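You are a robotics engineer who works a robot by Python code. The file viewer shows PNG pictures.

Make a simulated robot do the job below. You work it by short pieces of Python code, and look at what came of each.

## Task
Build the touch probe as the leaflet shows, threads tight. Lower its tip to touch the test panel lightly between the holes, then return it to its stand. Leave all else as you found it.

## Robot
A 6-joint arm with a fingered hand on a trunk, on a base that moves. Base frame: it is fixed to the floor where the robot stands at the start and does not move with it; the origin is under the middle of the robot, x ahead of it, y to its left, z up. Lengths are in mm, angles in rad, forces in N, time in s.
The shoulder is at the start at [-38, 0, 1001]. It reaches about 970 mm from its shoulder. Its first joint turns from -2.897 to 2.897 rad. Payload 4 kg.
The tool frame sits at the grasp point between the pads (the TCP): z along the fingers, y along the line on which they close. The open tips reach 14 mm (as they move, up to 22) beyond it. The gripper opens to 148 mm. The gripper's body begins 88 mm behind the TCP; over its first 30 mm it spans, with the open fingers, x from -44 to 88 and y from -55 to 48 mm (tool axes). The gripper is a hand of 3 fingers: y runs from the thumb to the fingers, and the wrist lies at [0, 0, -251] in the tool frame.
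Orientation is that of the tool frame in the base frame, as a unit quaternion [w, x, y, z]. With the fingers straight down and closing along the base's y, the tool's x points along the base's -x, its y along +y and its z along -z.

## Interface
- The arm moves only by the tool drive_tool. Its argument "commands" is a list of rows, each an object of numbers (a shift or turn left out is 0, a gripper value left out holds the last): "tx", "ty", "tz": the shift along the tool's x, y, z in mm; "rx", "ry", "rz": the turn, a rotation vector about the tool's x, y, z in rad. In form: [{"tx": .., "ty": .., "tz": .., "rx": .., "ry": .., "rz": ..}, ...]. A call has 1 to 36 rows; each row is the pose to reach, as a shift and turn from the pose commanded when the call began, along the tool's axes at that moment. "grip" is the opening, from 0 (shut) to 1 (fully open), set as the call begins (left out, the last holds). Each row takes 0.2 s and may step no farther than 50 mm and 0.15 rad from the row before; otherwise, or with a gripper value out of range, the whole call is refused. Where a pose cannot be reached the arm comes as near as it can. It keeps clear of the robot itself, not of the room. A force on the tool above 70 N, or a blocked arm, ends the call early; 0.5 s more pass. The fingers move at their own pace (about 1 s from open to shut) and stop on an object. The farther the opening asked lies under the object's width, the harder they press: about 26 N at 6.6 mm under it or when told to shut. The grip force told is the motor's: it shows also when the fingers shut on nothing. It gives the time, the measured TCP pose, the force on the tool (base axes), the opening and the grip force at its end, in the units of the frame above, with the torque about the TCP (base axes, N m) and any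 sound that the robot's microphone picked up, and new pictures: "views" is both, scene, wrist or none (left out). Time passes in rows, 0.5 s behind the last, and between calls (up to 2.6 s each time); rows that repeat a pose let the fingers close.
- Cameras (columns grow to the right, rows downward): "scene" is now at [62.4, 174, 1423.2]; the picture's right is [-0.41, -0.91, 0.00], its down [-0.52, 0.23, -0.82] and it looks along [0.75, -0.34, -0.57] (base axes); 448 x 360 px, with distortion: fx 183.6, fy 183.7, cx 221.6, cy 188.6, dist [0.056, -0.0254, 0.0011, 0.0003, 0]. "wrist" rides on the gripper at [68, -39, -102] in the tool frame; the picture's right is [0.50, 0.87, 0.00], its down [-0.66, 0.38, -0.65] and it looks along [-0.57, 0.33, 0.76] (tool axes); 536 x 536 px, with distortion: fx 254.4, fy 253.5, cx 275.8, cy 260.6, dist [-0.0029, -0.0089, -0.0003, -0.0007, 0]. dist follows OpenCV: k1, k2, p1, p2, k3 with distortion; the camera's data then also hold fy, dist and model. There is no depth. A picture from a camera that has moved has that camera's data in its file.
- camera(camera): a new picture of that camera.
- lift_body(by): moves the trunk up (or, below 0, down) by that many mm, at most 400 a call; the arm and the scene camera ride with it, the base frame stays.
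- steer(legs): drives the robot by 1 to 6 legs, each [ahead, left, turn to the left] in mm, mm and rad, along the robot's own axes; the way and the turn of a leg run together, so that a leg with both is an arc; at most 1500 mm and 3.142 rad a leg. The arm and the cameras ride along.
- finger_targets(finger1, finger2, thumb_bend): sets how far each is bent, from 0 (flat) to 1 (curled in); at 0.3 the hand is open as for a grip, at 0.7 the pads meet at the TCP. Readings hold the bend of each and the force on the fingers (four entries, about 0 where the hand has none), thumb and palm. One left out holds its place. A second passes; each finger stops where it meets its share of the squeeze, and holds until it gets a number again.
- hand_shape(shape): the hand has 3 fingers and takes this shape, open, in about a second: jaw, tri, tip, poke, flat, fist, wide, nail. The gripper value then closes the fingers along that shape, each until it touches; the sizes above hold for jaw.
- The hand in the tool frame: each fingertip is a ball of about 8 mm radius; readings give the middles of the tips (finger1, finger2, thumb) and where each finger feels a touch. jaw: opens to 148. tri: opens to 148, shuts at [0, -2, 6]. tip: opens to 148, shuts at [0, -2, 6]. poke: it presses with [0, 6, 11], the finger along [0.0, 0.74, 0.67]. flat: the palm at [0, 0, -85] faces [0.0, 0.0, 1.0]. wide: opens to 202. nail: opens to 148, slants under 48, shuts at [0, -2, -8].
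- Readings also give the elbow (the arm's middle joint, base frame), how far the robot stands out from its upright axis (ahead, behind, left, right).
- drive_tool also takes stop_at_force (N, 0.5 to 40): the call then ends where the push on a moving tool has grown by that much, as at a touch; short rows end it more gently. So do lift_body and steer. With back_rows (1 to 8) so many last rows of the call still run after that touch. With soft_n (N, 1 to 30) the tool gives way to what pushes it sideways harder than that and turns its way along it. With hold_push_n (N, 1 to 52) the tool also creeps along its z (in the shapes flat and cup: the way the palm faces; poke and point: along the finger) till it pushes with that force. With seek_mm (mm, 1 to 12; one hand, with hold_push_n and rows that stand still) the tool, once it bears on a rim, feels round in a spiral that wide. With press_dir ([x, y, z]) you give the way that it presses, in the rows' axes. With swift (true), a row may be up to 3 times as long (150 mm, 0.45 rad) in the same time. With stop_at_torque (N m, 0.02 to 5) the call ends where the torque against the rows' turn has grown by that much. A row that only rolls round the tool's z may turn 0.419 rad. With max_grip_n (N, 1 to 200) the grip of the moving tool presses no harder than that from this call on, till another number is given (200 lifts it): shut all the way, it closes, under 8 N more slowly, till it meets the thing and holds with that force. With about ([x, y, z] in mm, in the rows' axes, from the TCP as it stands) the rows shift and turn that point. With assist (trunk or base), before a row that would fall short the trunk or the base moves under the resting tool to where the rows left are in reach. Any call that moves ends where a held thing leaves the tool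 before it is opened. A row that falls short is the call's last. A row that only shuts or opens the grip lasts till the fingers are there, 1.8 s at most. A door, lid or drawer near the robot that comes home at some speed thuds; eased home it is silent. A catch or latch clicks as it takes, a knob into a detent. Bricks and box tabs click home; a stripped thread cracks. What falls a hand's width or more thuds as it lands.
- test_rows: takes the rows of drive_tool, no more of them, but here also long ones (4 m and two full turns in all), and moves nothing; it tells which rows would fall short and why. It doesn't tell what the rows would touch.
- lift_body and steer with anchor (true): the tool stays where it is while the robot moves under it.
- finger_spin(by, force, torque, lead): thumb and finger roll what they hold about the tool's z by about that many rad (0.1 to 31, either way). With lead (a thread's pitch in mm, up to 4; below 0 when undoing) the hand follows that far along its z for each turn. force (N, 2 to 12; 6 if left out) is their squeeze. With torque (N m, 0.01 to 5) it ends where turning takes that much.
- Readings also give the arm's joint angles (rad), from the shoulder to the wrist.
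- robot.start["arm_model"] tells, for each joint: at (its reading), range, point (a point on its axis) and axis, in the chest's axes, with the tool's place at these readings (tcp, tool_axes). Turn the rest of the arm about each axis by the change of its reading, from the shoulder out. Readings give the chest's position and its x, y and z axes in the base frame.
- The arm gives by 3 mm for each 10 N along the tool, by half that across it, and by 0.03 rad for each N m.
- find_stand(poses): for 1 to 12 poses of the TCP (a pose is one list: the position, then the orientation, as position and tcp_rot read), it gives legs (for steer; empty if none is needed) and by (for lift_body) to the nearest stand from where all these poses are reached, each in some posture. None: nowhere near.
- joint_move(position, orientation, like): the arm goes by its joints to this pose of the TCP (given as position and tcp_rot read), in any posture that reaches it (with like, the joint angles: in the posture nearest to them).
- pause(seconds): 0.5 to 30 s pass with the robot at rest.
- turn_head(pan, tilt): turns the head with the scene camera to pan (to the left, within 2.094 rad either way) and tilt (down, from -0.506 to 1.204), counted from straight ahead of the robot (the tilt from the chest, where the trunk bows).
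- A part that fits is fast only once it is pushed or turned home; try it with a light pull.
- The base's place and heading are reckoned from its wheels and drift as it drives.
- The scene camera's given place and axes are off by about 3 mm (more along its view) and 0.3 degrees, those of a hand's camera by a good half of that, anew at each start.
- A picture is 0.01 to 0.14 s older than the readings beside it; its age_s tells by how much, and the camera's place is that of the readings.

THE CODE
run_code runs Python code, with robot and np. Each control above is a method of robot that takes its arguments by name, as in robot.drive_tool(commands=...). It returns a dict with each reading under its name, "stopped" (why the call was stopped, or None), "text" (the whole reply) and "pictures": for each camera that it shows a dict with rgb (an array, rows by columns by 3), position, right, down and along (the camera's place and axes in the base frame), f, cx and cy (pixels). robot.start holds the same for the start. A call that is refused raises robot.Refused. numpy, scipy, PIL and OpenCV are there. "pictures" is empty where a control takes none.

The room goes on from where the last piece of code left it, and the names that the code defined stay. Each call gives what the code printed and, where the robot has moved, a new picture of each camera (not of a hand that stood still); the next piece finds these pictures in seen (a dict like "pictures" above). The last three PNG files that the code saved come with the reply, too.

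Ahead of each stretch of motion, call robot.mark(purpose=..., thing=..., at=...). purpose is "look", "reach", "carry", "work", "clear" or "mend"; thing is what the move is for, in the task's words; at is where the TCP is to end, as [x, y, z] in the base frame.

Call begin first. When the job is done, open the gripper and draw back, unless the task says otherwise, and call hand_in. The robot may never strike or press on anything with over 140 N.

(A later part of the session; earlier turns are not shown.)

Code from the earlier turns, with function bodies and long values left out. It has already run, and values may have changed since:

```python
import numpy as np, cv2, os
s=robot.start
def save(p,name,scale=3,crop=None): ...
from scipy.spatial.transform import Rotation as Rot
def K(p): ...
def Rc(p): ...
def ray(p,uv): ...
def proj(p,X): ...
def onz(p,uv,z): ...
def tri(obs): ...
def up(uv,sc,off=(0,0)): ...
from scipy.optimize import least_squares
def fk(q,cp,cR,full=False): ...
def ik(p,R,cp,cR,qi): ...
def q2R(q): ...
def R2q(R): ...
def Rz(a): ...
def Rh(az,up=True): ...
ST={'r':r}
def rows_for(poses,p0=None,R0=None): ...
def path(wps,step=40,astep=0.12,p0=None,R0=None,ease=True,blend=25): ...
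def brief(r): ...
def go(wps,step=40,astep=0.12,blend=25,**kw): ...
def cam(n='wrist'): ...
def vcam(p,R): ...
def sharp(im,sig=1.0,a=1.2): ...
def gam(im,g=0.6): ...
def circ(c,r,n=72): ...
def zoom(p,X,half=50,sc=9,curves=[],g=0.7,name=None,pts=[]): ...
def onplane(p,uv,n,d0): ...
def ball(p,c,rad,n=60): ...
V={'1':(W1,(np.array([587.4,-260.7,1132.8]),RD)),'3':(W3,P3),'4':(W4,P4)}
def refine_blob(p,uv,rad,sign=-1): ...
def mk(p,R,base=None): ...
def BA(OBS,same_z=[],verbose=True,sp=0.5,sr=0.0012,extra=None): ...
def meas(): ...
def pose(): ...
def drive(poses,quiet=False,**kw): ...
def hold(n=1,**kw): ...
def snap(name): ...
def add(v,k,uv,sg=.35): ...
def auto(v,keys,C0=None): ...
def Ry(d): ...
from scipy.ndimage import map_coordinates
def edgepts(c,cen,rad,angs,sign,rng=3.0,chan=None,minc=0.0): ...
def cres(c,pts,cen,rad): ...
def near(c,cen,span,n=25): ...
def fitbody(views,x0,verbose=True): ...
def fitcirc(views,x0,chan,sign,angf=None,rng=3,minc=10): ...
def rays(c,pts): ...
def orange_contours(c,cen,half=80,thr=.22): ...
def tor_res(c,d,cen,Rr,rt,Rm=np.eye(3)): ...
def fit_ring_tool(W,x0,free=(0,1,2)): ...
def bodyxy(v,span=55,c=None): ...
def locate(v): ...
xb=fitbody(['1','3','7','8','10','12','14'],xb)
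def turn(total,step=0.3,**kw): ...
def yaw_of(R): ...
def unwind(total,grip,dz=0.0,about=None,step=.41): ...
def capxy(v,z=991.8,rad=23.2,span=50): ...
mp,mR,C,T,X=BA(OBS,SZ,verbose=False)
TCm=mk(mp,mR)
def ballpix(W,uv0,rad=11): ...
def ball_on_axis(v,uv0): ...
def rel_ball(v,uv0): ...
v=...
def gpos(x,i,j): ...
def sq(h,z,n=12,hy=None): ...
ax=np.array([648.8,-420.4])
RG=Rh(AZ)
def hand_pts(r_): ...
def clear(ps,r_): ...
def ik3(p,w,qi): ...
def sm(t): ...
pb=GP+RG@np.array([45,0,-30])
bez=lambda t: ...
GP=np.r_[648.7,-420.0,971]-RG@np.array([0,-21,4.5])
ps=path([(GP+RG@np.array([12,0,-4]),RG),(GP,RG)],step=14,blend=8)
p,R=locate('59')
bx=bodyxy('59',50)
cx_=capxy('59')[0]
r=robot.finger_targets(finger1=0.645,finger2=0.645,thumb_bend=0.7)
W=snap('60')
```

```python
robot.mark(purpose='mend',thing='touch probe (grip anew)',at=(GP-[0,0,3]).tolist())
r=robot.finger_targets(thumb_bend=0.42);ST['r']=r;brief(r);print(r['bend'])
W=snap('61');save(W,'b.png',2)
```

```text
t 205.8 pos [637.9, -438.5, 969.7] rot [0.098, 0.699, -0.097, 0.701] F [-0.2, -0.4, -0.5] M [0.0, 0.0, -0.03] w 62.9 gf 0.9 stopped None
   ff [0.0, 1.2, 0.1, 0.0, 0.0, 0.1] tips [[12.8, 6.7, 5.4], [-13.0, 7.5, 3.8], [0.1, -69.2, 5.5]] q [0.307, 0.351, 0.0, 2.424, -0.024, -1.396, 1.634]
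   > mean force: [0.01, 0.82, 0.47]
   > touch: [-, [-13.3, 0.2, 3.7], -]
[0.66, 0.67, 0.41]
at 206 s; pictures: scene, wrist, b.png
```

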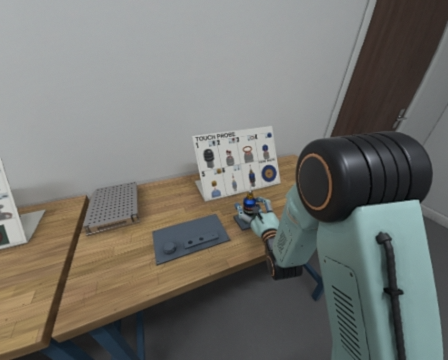

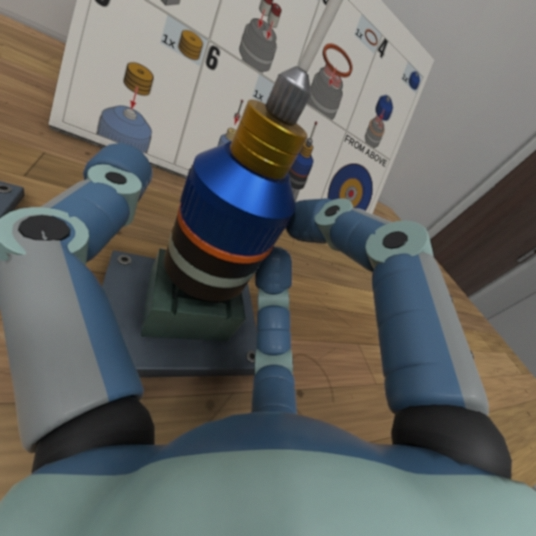

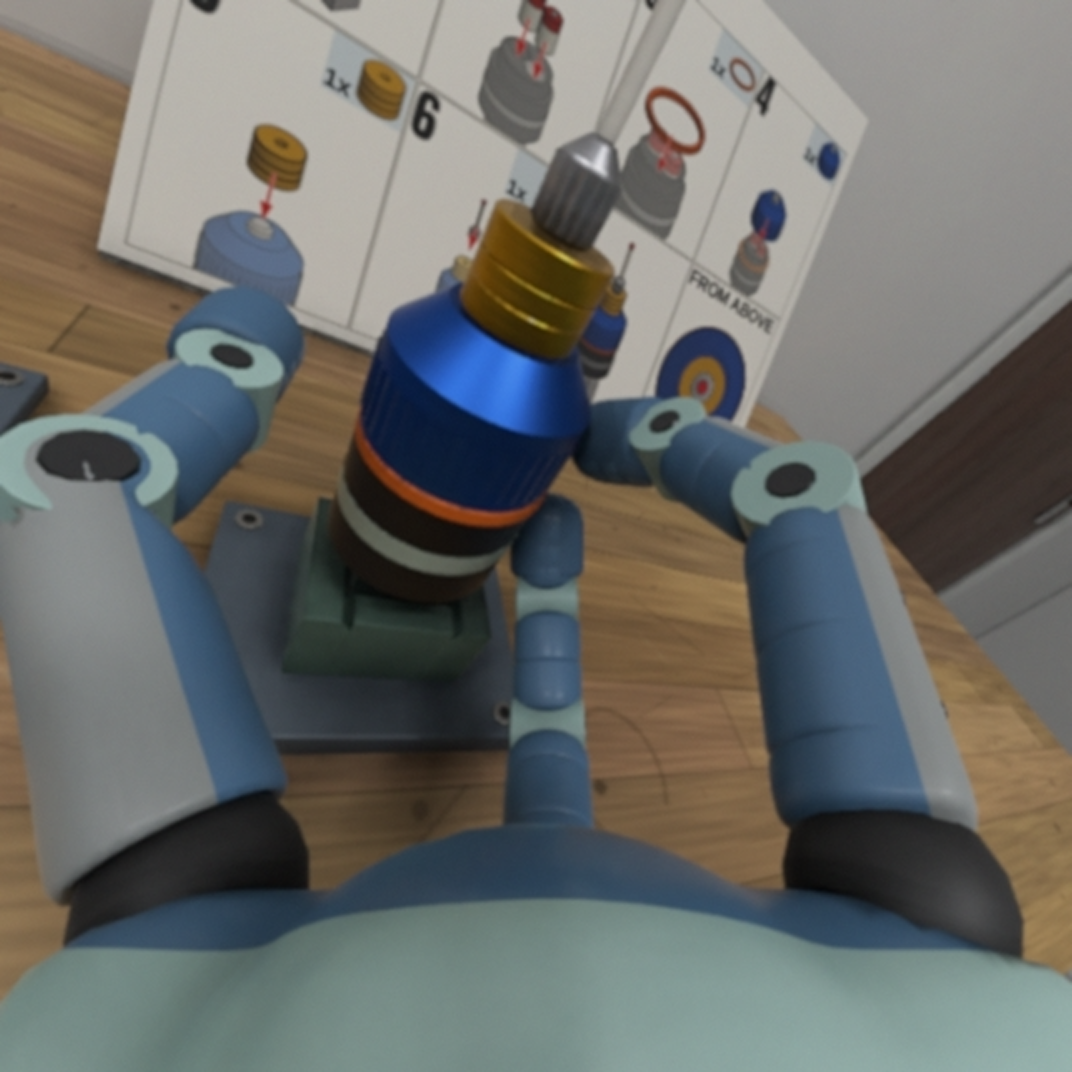

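```python
import inspect
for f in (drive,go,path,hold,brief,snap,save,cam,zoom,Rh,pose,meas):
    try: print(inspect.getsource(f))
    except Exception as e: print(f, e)
print(ST)
v=cam('wrist'); save(v,'w62',2)
s=cam('scene'); save(s,'s62',2)
```

```text
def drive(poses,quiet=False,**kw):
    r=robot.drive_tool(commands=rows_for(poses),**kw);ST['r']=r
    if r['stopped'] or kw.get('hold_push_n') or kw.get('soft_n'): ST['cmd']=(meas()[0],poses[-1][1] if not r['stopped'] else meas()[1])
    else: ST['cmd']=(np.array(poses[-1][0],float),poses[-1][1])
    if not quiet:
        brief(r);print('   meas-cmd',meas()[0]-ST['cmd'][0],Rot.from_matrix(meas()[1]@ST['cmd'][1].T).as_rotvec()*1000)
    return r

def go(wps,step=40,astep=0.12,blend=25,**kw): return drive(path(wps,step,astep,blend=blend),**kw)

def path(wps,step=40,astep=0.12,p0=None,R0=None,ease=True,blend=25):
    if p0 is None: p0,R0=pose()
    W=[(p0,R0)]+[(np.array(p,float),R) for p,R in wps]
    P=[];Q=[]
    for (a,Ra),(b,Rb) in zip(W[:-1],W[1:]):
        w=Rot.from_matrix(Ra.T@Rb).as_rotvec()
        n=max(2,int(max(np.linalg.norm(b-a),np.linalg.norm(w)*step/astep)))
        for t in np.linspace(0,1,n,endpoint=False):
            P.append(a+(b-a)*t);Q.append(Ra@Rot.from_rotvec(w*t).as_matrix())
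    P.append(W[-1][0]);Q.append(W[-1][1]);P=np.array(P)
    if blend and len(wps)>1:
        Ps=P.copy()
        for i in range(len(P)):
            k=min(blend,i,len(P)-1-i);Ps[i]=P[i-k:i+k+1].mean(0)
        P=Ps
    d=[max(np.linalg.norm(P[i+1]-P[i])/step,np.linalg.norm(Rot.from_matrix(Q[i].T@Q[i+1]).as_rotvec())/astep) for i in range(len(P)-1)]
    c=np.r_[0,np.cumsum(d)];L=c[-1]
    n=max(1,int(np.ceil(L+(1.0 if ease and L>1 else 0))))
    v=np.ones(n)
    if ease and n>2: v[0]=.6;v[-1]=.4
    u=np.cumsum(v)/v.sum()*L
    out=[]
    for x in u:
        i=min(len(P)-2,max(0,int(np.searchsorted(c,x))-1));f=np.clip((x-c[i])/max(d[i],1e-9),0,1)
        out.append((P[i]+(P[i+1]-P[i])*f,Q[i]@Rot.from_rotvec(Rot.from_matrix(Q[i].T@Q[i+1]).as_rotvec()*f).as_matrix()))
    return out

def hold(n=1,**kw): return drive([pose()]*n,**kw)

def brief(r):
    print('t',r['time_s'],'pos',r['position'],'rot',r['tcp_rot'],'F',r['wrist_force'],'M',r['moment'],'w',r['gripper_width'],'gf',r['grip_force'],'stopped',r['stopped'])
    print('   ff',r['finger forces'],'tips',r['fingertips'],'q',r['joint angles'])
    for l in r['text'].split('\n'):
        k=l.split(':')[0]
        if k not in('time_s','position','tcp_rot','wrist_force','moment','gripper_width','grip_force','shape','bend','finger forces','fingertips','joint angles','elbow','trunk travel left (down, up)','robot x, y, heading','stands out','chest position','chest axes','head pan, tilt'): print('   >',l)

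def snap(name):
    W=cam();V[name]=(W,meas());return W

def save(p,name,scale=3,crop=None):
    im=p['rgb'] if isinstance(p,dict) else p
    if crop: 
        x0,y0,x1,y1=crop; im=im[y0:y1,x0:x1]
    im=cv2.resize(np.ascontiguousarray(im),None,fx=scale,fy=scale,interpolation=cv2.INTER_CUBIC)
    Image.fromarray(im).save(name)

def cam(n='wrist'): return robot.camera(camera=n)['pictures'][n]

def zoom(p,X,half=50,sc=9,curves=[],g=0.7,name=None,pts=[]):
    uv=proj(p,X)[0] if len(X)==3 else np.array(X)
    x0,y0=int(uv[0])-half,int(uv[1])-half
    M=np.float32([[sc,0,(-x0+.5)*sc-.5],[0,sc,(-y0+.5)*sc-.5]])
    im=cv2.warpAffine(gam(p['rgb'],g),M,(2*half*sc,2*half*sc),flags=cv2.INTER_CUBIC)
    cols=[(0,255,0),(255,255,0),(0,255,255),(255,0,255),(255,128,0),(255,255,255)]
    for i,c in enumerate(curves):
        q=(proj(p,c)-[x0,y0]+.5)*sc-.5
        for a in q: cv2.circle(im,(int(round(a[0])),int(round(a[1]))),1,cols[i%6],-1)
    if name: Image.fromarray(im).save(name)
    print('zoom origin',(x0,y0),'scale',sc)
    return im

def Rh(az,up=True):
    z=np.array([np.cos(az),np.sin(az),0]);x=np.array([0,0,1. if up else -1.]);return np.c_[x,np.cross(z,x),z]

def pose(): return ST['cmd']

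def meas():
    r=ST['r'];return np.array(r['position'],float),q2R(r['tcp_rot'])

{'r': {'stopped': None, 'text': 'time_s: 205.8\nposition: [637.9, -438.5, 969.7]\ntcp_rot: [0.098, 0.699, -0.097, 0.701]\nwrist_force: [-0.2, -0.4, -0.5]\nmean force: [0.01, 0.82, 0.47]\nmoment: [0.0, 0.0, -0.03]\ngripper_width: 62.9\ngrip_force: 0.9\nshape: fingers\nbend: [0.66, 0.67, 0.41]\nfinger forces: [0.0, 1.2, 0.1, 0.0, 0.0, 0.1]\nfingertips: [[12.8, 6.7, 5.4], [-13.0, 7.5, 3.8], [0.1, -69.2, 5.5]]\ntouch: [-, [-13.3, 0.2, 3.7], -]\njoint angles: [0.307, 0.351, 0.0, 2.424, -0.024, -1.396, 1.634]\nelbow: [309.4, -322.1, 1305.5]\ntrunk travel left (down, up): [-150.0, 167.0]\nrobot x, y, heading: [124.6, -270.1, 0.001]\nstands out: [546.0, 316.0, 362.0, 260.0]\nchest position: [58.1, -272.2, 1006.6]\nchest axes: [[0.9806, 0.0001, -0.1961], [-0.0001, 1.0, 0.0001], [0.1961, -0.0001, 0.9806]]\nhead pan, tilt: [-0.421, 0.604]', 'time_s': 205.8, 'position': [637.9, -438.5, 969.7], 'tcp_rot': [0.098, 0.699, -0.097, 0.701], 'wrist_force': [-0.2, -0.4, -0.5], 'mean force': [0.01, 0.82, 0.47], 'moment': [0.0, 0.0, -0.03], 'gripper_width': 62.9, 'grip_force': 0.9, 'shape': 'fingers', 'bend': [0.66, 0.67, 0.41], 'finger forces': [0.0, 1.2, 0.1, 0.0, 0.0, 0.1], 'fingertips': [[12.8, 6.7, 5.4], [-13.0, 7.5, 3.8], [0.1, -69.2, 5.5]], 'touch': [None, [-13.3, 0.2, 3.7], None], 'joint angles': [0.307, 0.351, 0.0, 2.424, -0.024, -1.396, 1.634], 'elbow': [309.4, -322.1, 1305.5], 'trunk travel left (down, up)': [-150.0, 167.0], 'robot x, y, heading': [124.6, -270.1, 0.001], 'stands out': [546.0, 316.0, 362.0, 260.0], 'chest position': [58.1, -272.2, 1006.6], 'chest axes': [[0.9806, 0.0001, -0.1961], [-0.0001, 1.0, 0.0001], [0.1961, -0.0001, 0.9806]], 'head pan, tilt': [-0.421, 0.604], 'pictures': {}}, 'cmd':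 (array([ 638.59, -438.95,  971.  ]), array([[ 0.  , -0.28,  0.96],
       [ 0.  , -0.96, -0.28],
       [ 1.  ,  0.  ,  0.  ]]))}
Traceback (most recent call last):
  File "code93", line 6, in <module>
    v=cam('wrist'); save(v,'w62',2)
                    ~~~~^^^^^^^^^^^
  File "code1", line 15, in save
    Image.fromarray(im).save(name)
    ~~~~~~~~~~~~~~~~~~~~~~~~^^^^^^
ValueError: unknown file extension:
at 206 s; pictures: none, as the robot has not moved
```

```python
v=cam('wrist'); save(v,'w62.png',2)
s=cam('scene'); save(s,'s62.png',2)
print(list(V.keys()))
print(TCm)
```

```text
['1', '3', '4', '5', '6', '7', '8', '9', '10', '11', '12', '13', '14', '15', '16', '17', '18', '19', '20', '21', '22', '23', '24', '25', '26', '27', '28', '29', '30', '31', '32', '33', '34', '35', '36', '37', '38', '39', '40', '41', '42', '43', '44', '45', '46', '47', '48', '49', '50', '51', '52', '53', '54', '55', '56', '57', '58', '59', '60', '61']
{'position': array([  67.34,  -38.41, -101.99]), 'right': array([ 0.5 ,  0.87, -0.  ]), 'down': array([-0.65,  0.38, -0.66]), 'along': array([-0.57,  0.33,  0.75]), 'f': 254.4, 'cx': 275.8, 'cy': 260.6, 'fy': 253.5, 'dist': array([-0.  , -0.01, -0.  , -0.  ,  0.  ]), 'model': 'radial', 'age_s': 0.117, 'rgb': array([[[138, 108,  79],
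        [138, 108,  78],
        [141, 110,  80],
        ...,
        [ 92,  91,  91],
        [ 93,  92,  92],
        [ 93,  91,  93]],

       [[138, 108,  79],
        [140, 110,  80],
        [140, 108,  79],
        ...,
        [ 91,  91,  91],
        [ 91,  91,  91],
        [ 94,  93,  94]],

       [[139, 108,  80],
        [141, 110,  81],
        [140, 108,  80],
        ...,
        [ 92,  91,  91],
        [ 92,  91,  91],
        [ 93,  92,  92]],

       ...,

       [[105, 127, 122],
        [107, 129, 124],
        [106, 128, 123],
        ...,
        [ 99, 118, 114],
        [100, 119, 114],
        [100, 118, 114]],

       [[106, 128, 123],
        [108, 130, 125],
        [107, 130, 124],
        ...,
        [ 99, 118, 113],
        [100, 118, 113],
        [100, 118, 114]],

       [[108, 129, 124],
        [109, 130, 125],
        [108, 131, 125],
        ...,
        [ 99, 118, 112],
        [ 99, 118, 113],
        [ 99, 117, 113]]], shape=(536, 536, 3), dtype=uint8)}
at 206 s; pictures: w62.png, s62.png
```

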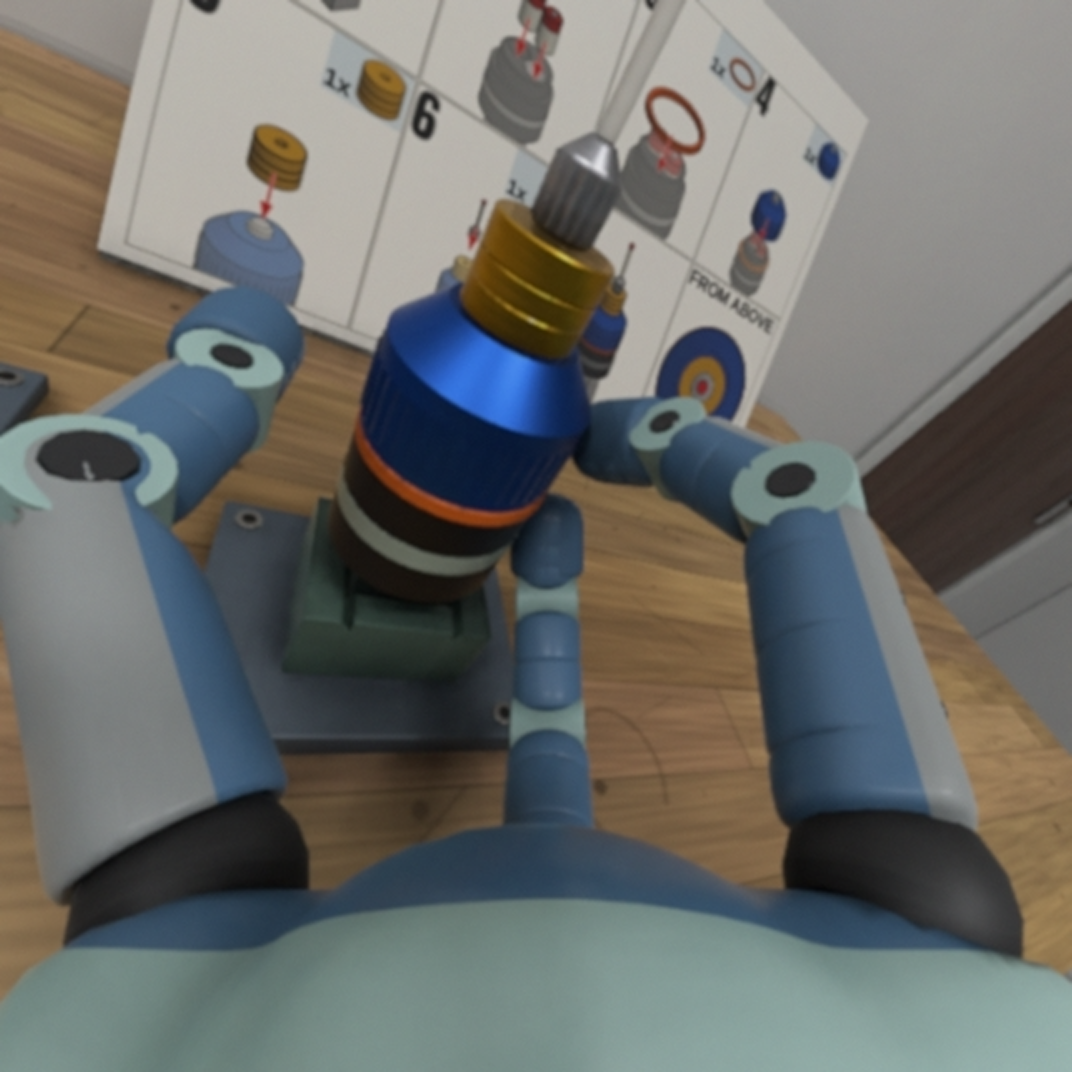

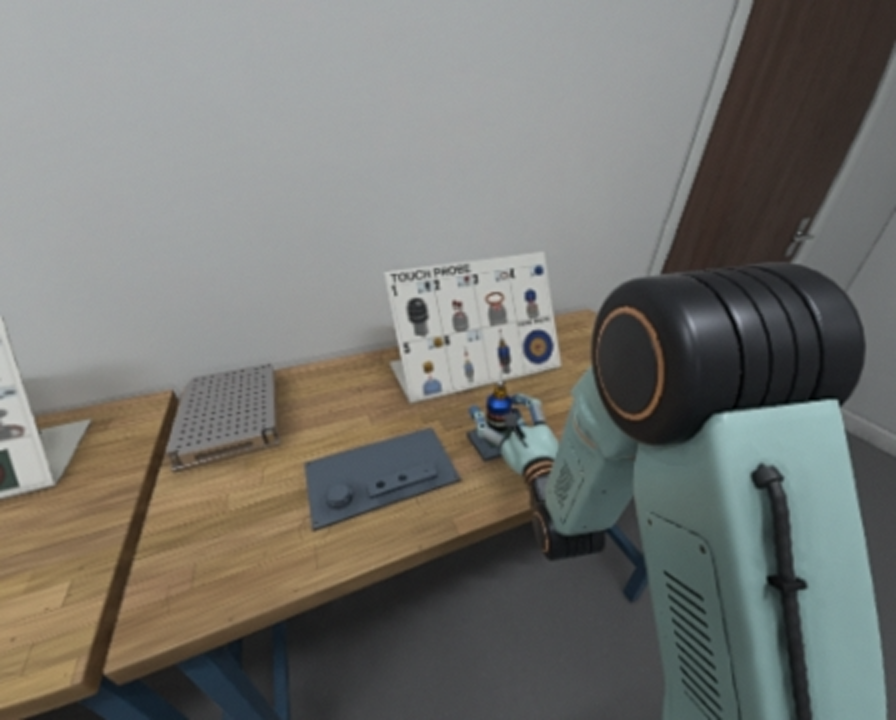

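```python
robot.mark(purpose='reach',thing='touch probe',at=[float(x) for x in GP])
r=robot.finger_targets(thumb_bend=0.62);ST['r']=r;brief(r);print(r['bend'],r['touch'],r.get('mean force'))
v=snap('62');save(v,'w62.png',2)
```

```text
t 206.9 pos [637.1, -434.8, 971.1] rot [0.096, 0.699, -0.099, 0.702] F [2.3, 5.4, 0.3] M [0.22, -0.07, -0.08] w 43.0 gf 16.3 stopped None
   ff [6.5, 6.8, 0.0, 0.0, 19.6, 0.0] tips [[13.4, 13.5, 6.0], [-15.3, 12.3, 6.0], [-0.5, -42.8, 7.5]] q [0.302, 0.349, 0.0, 2.424, -0.019, -1.396, 1.637]
   > mean force: [0.8, 1.92, 0.05]
   > touch: [[12.1, 7.3, 6.6], [-13.8, 7.7, 4.9], [0.8, -37.7, 7.2]]
[0.65, 0.64, 0.54] [[12.1, 7.3, 6.6], [-13.8, 7.7, 4.9], [0.8, -37.7, 7.2]] [0.8, 1.92, 0.05]
at 207 s; pictures: scene, wrist, w62.png
```

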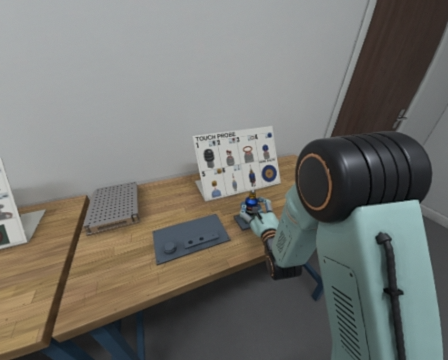

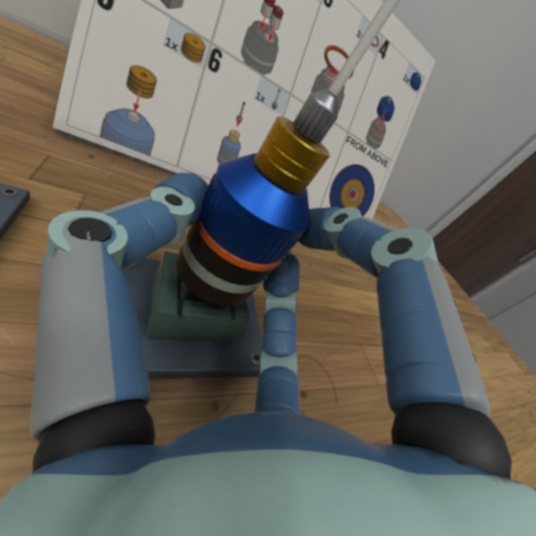

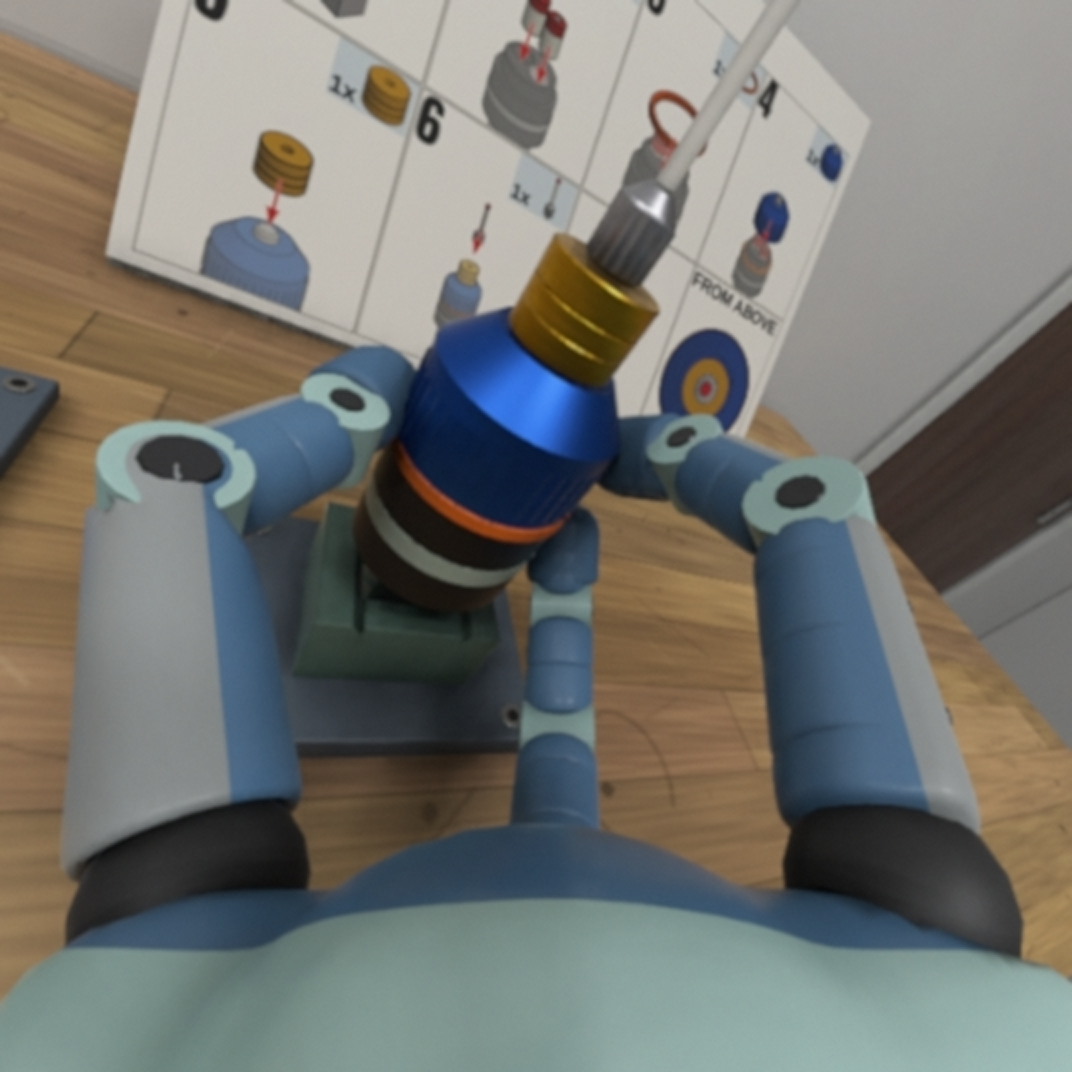

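```python
print(xb, ax)
def camP(W,x):
    # camera in the probe frame (z up the probe, as base z when standing); x=[y0,z0,dx,ty,tz]: axis in tool frame
    a=np.array([1,x[3],x[4]]);a/=np.linalg.norm(a)
    e1=np.array([0,0,1.]);e1=e1-a*(a@e1);e1/=np.linalg.norm(e1);Rp=np.c_[e1,np.cross(a,e1),a]
    o=np.array([x[2],x[0],x[1]])
    return mk(Rp.T@(mp-o)+[0,0,971],Rp.T@mR,W),o,Rp
def stempts(c,z0=1038,z1=1062):
    g=c['rgb'].astype(float);out=[]
    for z in np.arange(z0,z1,1.5):
        u=proj(c,[[0,0,z],[0,0,z+1]]);t=u[1]-u[0];t/=np.linalg.norm(t);n=np.array([t[1],-t[0]])
        if u[0][1]<3: continue
        out.append((u[0],n))
    return out
def show(W,x,name,uvc=(280,170),half=170,sc=3):
    c,o,Rp=camP(W,x)
    cur=[circ([0,0,z],r,120) for z,r in ((xb[5],xb[2]),(xb[6],xb[2]),(991.8,23.2),(1019.3,12.7),(1001.3,12.7))]+[np.c_[np.zeros((60,2)),np.linspace(1020,1073,60)]]
    zoom(c,uvc,half,sc,cur,name=name)
W=V['62'][0]
x0=np.array([-15.2,4,0,0.06,0]);show(W,x0,'a.png')
W=V['61'][0]
show(W,np.array([-24,4,0,-0.03,0]),'b.png')
```

```text
[ 649.16 -419.84   23.34   19.46  975.3   954.28  945.07  965.02] [ 648.8 -420.4]
zoom origin (110, 0) scale 3
zoom origin (110, 0) scale 3
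at 207 s; pictures: a.png, b.png
```

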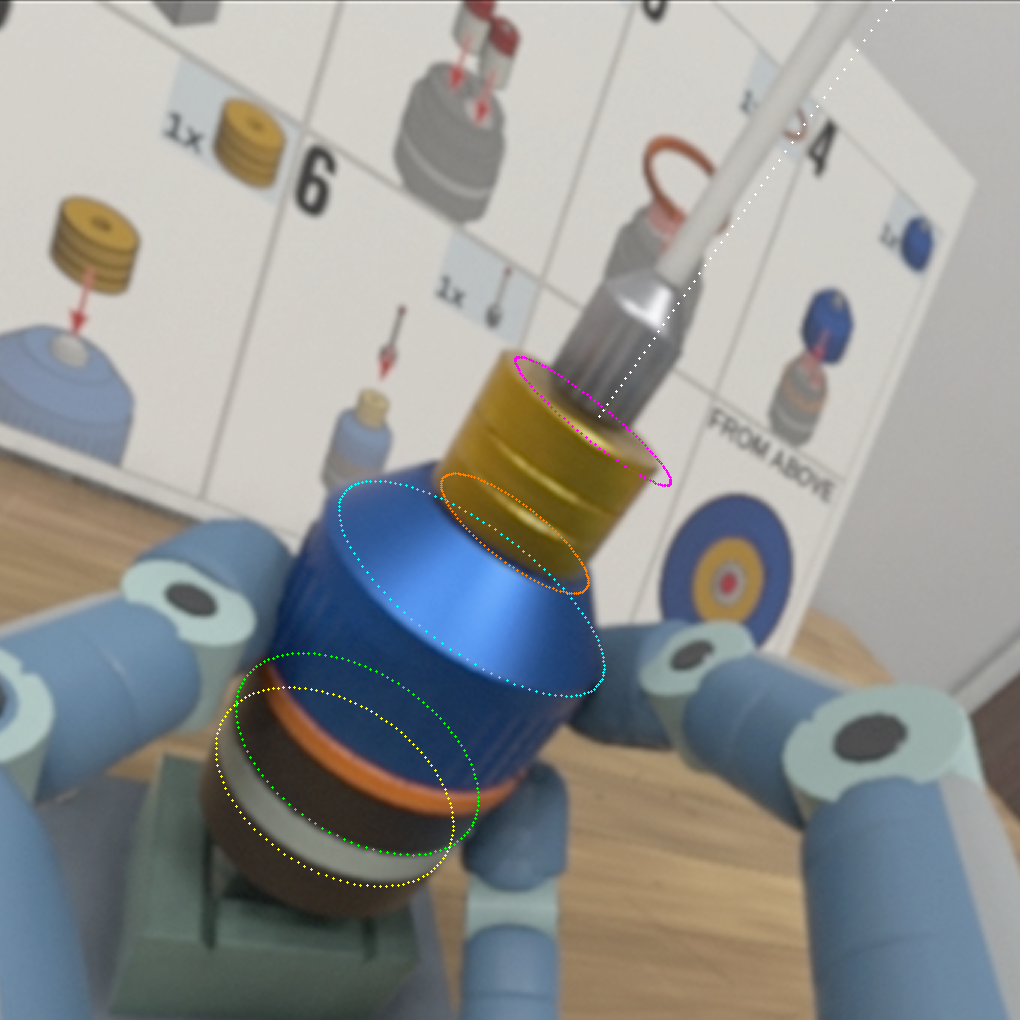

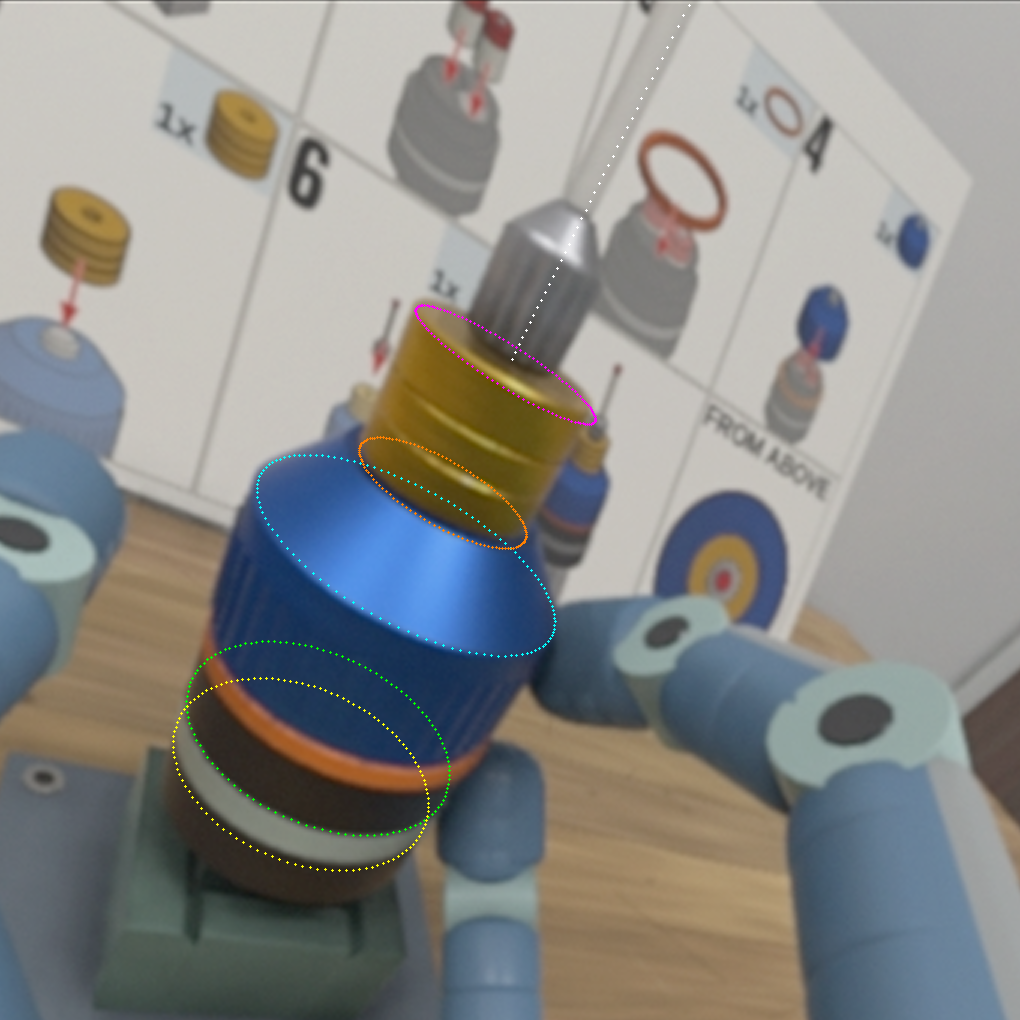

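```python
def siledge(c,z,rad,side,chan,sign=None,rng=3.5):
    # silhouette point of a cylinder (axis = probe z) at height z
    d=c['position'][:2];D=np.linalg.norm(d);a0=np.arctan2(d[1],d[0]);a=a0+side*np.arccos(rad/D)
    P0=np.array([rad*np.cos(a),rad*np.sin(a),z]);u=proj(c,[P0,P0+[0,0,1],[0,0,z]])
    if u[0][1]<6: return None
    t=u[1]-u[0];t/=np.linalg.norm(t);n=np.array([t[1],-t[0]])
    if n@(u[0]-u[2])<0:n=-n
    im=c['rgb'].astype(float);ss=np.arange(-rng-1,rng+1.01,.25)
    pr=np.array([np.mean([map_coordinates(im[...,ch],((u[0]+t*k)[None]+ss[:,None]*n)[:,::-1].T,order=1) for k in(-1.5,-.75,0,.75,1.5)],0) for ch in range(3)]).T
    d=np.linalg.norm(pr[8:]-pr[:-8],axis=1);sm=ss[4:-4];i=d.argmax()
    if 0<i<len(d)-1 and d[i]>12:
        w=np.clip(d-0.6*d[i],0,None);w[abs(sm-sm[i])>1.5]=0
        return u[0]+n*(w@sm/w.sum())
def linedist(c,pts):
    q=cv2.undistortPoints(np.array(pts)[:,None,:].astype(float),K(c),np.array(c['dist'],float))[:,0];d=np.c_[q,np.ones(len(q))]@Rc(c).T
    d=d[:,:2]/np.linalg.norm(d[:,:2],axis=1)[:,None];p=c['position'][:2]
    return p[0]*d[:,1]-p[1]*d[:,0]
def fitprobe(W,x,rm=12.4,rs=2.2,verbose=True):
    x=np.r_[x[:5],rm,rs]
    for it in range(4):
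        c,o,Rp=camP(W,x)
        E=[(xb[5],xb[2],edgepts(c,[0,0,xb[5]],xb[2],near(c,[0,0,0],55),+1,2.5)),(xb[6],xb[2],edgepts(c,[0,0,xb[6]],xb[2],near(c,[0,0,0],45),-1,2.5)),
           (991.8,23.2,edgepts(c,[0,0,991.8],23.2,near(c,[0,0,0],45),-1,3,[-1,0,1]))]
        M=[p for z in np.arange(1006,1018,1.5) for s in(1,-1) for p in [siledge(c,z,x[5],s,None,rng=4)] if p is not None]
        S=[p for z in np.arange(1042,1064,1.0) for s in(1,-1) for p in [siledge(c,z,x[6],s,None,rng=3)] if p is not None]
        def f(x):
            c,o,Rp=camP(W,x)
            return np.concatenate([cres(c,p,np.array([0,0,z]),r) for z,r,p in E]+[abs(linedist(c,M))-x[5],abs(linedist(c,S))-x[6],[(x[5]-rm)*5,(x[6]-rs)*1]])
        so=least_squares(f,x,loss='soft_l1',f_scale=.2,x_scale=[1,1,1,.02,.02,1,1]);x=so.x
    if verbose: print('fit',np.round(x,3).tolist(),'cost',round(so.cost,2),[len(e[2]) for e in E],len(M),len(S))
    return x
np.set_printoptions(precision=3)
x61=fitprobe(V['61'][0],np.array([-24.2,4,0,-0.04,0]))
x62=fitprobe(V['62'][0],np.array([-15.5,4,0,0.025,0]))
show(V['62'][0],x62,'a.png')
for k in('58','59','60','61','62'): print(k,V[k][1][0])
```

```text
Traceback (most recent call last):
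  File "code98", line 33, in <module>
    x61=fitprobe(V['61'][0],np.array([-24.2,4,0,-0.04,0]))
  File "code98", line 29, in fitprobe
    so=least_squares(f,x,loss='soft_l1',f_scale=.2,x_scale=[1,1,1,.02,.02,1,1]);x=so.x
  File "code98", line 28, in f
    return np.concatenate([cres(c,p,np.array([0,0,z]),r) for z,r,p in E]+[abs(linedist(c,M))-x[5],abs(linedist(c,S))-x[6],[(x[5]-rm)*5,(x[6]-rs)*1]])
                                                                                                      ~~~~~~~~^^^^^
  File "code98", line 15, in linedist
    q=cv2.undistortPoints(np.array(pts)[:,None,:].astype(float),K(c),np.array(c['dist'],float))[:,0];d=np.c_[q,np.ones(len(q))]@Rc(c).T
                          ~~~~~~~~~~~~~^^^^^^^^^^
IndexError: too many indices for array: array is 1-dimensional, but 2 were indexed
at 207 s; pictures: none, as the robot has not moved
```

```python
src=inspect.getsource(siledge).replace('d[i]>12','d[i]>6');exec(src)
_ld=linedist
def linedist(c,pts):
    return _ld(c,pts) if len(pts) else np.zeros(0)
x62=fitprobe(V['62'][0],np.array([-15.7,4,0,0.025,0]),rs=2.0)
show(V['62'][0],x62,'a.png')
x61=fitprobe(V['61'][0],np.array([-24.2,4,0,-0.04,0]),rs=2.0)
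for k in('58','59','60','61','62'): print(k,V[k][1][0])
```

```text
fit [-17.952, -6.744, 11.59, -0.013, -0.172, 10.533, 1.52] cost 4.25 [25, 25, 25] 12 8
zoom origin (110, 0) scale 3
fit [-25.597, -5.438, 10.52, -0.059, -0.158, 10.558, 2.0] cost 3.78 [25, 25, 25] 15 0
58 [ 610.3 -432.  1015.5]
59 [ 639.3 -437.4  969.1]
60 [ 639.  -433.2  970.8]
61 [ 637.9 -438.5  969.7]
62 [ 637.1 -434.8  971.1]
at 207 s; pictures: a.png
```

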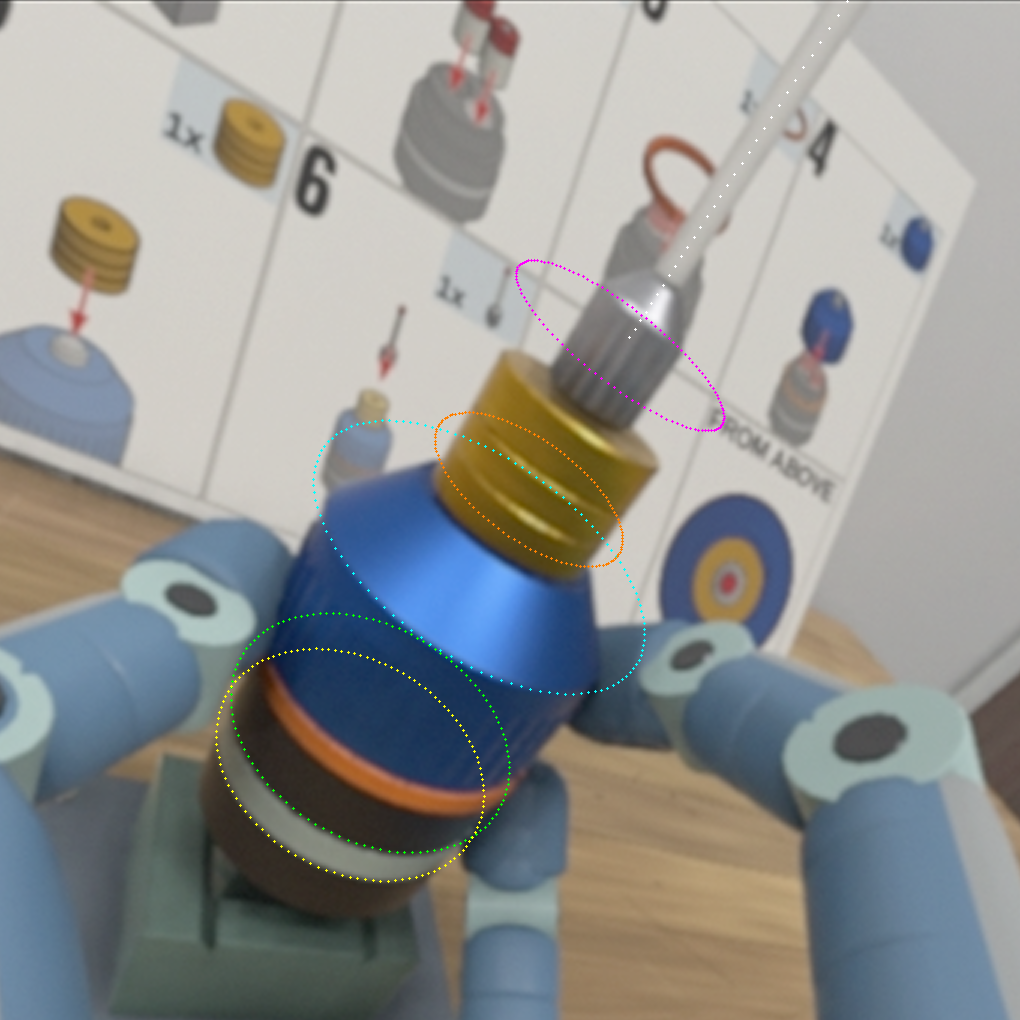

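```python
from scipy.spatial import cKDTree
def curvedist(c,pts,curve):
    if len(pts)==0: return np.zeros(0)
    q=proj(c,curve);pts=np.array(pts);i=cKDTree(q).query(pts)[1];i=np.clip(i,1,len(q)-2)
    t=q[i+1]-q[i-1];t/=np.linalg.norm(t,axis=1)[:,None];d=pts-q[i]
    return d[:,0]*t[:,1]-d[:,1]*t[:,0]
def silline(c,rad,side,z0,z1):
    d=c['position'][:2];D=np.linalg.norm(d);a=np.arctan2(d[1],d[0])+side*np.arccos(rad/D)
    z=np.linspace(z0,z1,40);return np.c_[0*z+rad*np.cos(a),0*z+rad*np.sin(a),z]
def fitprobe(W,x,pri,sg,rm=12.0,rs=2.0):
    x=np.r_[x[:5],rm,rs];pri=np.r_[pri,rm,rs];sg=np.r_[sg,.15,.2]
    for it in range(4):
        c,o,Rp=camP(W,x)
        E=[(xb[5],xb[2],edgepts(c,[0,0,xb[5]],xb[2],near(c,[0,0,0],65),+1,2.5)),(xb[6],xb[2],edgepts(c,[0,0,xb[6]],xb[2],near(c,[0,0,0],55),-1,2.5)),
           (991.8,23.2,edgepts(c,[0,0,991.8],23.2,near(c,[0,0,0],45),-1,3,[-1,0,1]))]
        M={s:[p for z in np.arange(1006,1018,1.5) for p in [siledge(c,z,x[5],s,None,rng=4)] if p is not None] for s in(1,-1)}
        S={s:[p for z in np.arange(1040,1064,1.0) for p in [siledge(c,z,x[6],s,None,rng=3)] if p is not None] for s in(1,-1)}
        def f(x):
            c,o,Rp=camP(W,x)
            return np.concatenate([curvedist(c,p,circ([0,0,z],r,200))/.7 for z,r,p in E]+[curvedist(c,M[s],silline(c,x[5],s,1000,1025))/.5 for s in(1,-1)]+[curvedist(c,S[s],silline(c,x[6],s,1030,1070))/.7 for s in(1,-1)]+[(x-pri)/sg])
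        so=least_squares(f,x,loss='soft_l1',f_scale=1.5,x_scale=[1,1,1,.02,.02,1,1]);x=so.x
    print('fit',np.round(x,3).tolist(),'cost',round(so.cost,2),[len(e[2]) for e in E],[len(m) for m in M.values()],[len(m) for m in S.values()])
    return x
x62=fitprobe(V['62'][0],np.array([-15.7,4,0,0.025,0]),[-15.5,4,0,0,0],[2,1,.5,.1,.02])
show(V['62'][0],x62,'a.png')
x61=fitprobe(V['61'][0],np.array([-24.2,4,0,-0.04,0]),[-24,4,0,0,0],[2,1,.5,.1,.02])
```

```text
fit [-15.936, 3.352, 1.247, 0.017, -0.044, 12.068, 1.955] cost 67.19 [25, 25, 25] [8, 8] [19, 20]
zoom origin (110, 0) scale 3
fit [-24.202, 3.384, 1.424, -0.047, -0.044, 12.11, 1.853] cost 56.21 [25, 25, 25] [8, 8] [11, 11]
at 207 s; pictures: a.png
```

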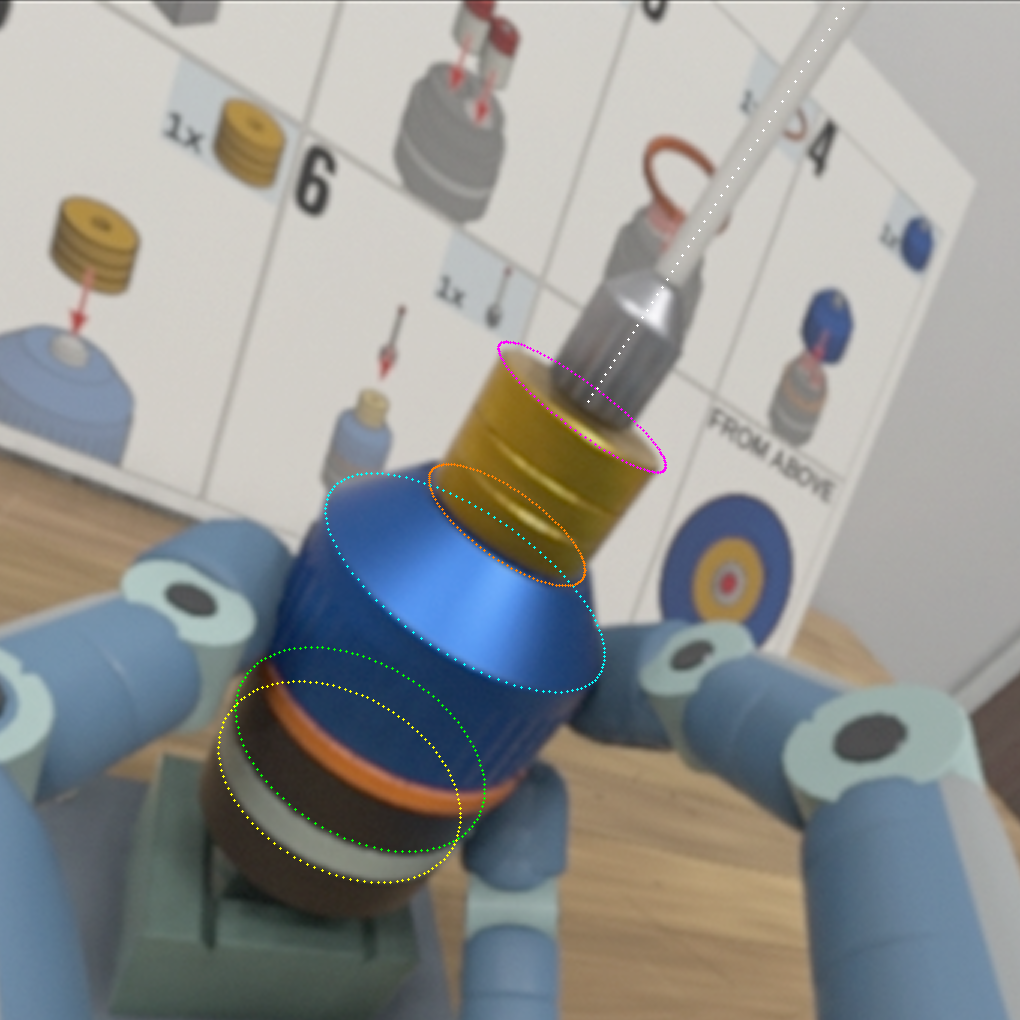

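```python
G2=GP+RG@[0,-6,0]
robot.mark(purpose='carry',thing='touch probe',at=[float(x) for x in G2])
r=drive([(GP+RG@[0,-3,0],RG),(G2,RG),(G2,RG),(G2,RG)])
print(r['bend'])
v=snap('63');x63=fitprobe(v,x62,[-15.5,4,0,0,0],[3,1,.5,.1,.02]);show(v,x63,'a.png')
```

```text
t 207.8 pos [639.4, -432.1, 969.7] rot [0.097, 0.699, -0.098, 0.702] F [1.0, 2.5, 1.8] M [0.08, -0.02, -0.04] w 42.7 gf 16.6 stopped None
   ff [7.4, 8.1, 0.0, 0.0, 18.2, 0.0] tips [[12.7, 15.5, 5.6], [-13.5, 15.0, 6.1], [0.4, -40.8, 6.8]] q [0.288, 0.353, 0.0, 2.423, -0.003, -1.398, 1.63]
   > mean force: [1.17, 2.12, 1.16]
   > touch: [[14.0, 10.3, 6.9], [-13.0, 9.9, 5.3], [-0.3, -36.7, 7.1]]
   > joints allow a turn about the tool's z of: [1.222, -4.538]
   meas-cmd [-0.84   1.079 -1.3  ] [ 0.81  -4.397  2.657]
[0.64, 0.64, 0.55]
fit [-13.795, 3.439, 1.697, -0.01, -0.036, 12.086, 1.954] cost 73.58 [25, 25, 25] [8, 8] [20, 18]
zoom origin (110, 0) scale 3
at 208 s; pictures: scene, wrist, a.png
```

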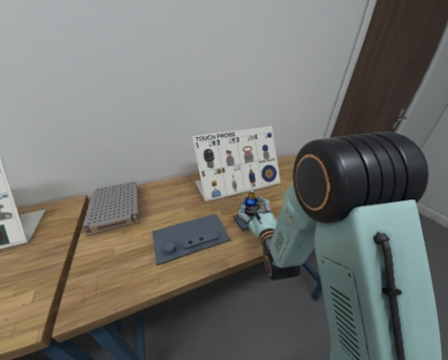

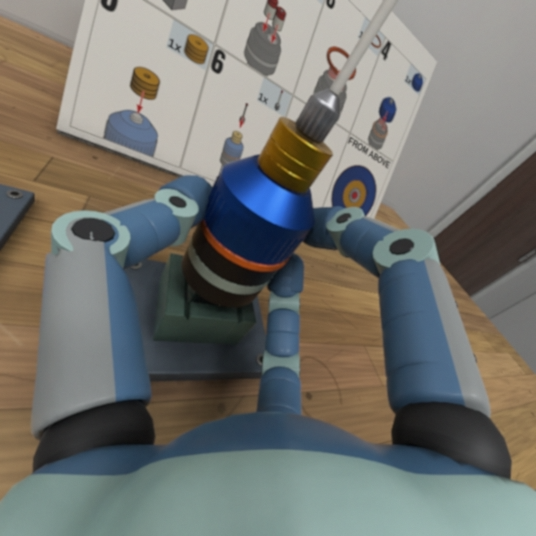

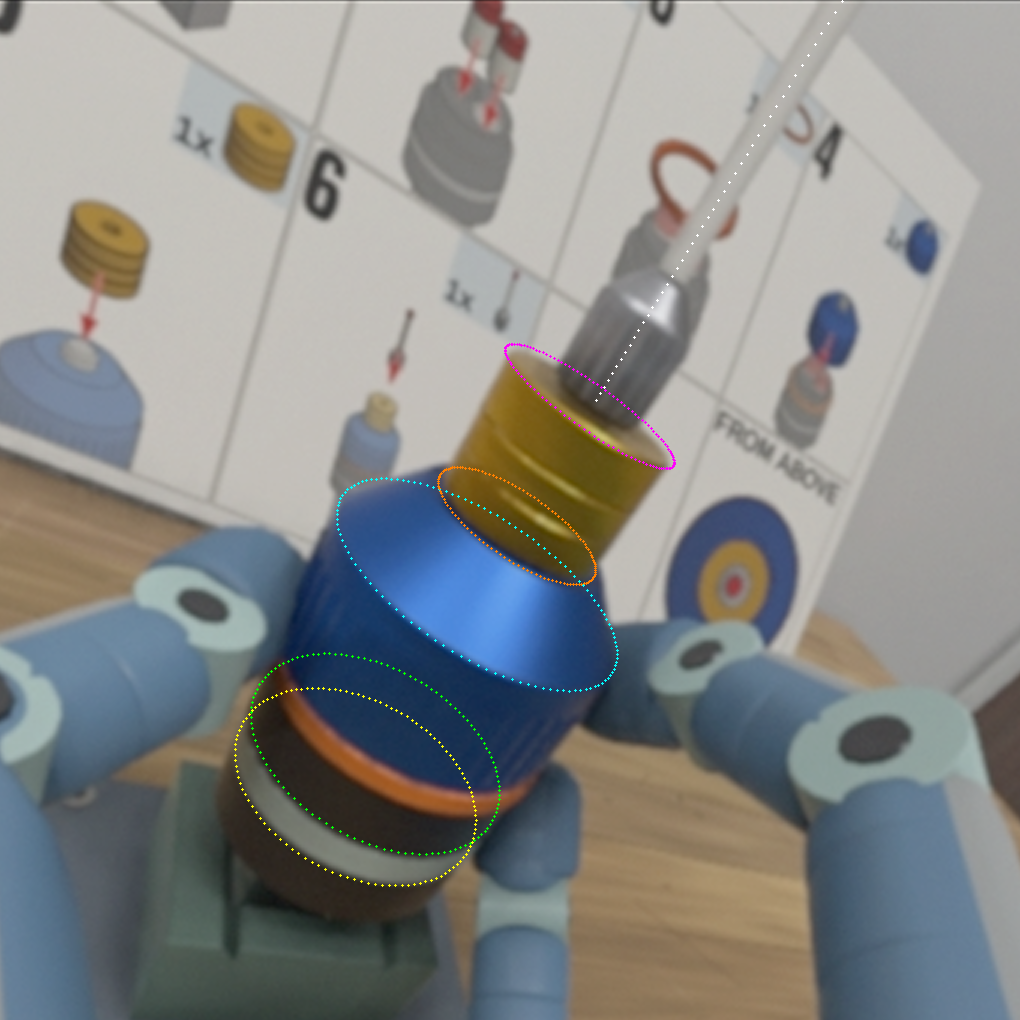

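```python
G3=GP+RG@[0,-9,0]
robot.mark(purpose='carry',thing='touch probe',at=[float(x) for x in G3+[0,0,50]])
rows=[(GP+RG@[1,-8,0],RG)]+[(G3+[0,0,h],RG) for h in (4,8,13,18,23,28,33,38,43,47,50)]
r=drive(rows,stop_at_force=10)
print(r['bend'])
v=snap('64');x64=fitprobe(v,x63,[-12,4,0,0,0],[3,1,.7,.1,.04]);show(v,x64,'a.png',uvc=(270,230),half=240,sc=2)
```

```text
t 210.6 pos [640.9, -431.2, 1018.7] rot [0.099, 0.7, -0.096, 0.701] F [-0.3, -0.1, -2.9] M [-0.06, 0.04, -0.03] w 42.5 gf 17.6 stopped None
   ff [7.8, 9.1, 0.0, 0.0, 17.7, 0.0] tips [[13.0, 16.1, 5.8], [-13.4, 17.3, 5.2], [0.9, -38.1, 7.7]] q [0.293, 0.199, 0.0, 2.424, -0.01, -1.244, 1.628]
   > touch: [[12.9, 11.5, 7.4], [-13.3, 11.4, 4.6], [0.3, -35.6, 8.4]]
   > joints allow a turn about the tool's z of: [1.222, -4.538]
   meas-cmd [-0.167 -0.905 -2.3  ] [-4.397 -0.81   2.657]
[0.63, 0.63, 0.55]
fit [-12.409, 2.99, 1.503, -0.03, -0.042, 12.003, 1.624] cost 75.99 [25, 25, 25] [8, 8] [21, 11]
zoom origin (30, -10) scale 2
at 211 s; pictures: scene, wrist, a.png
```

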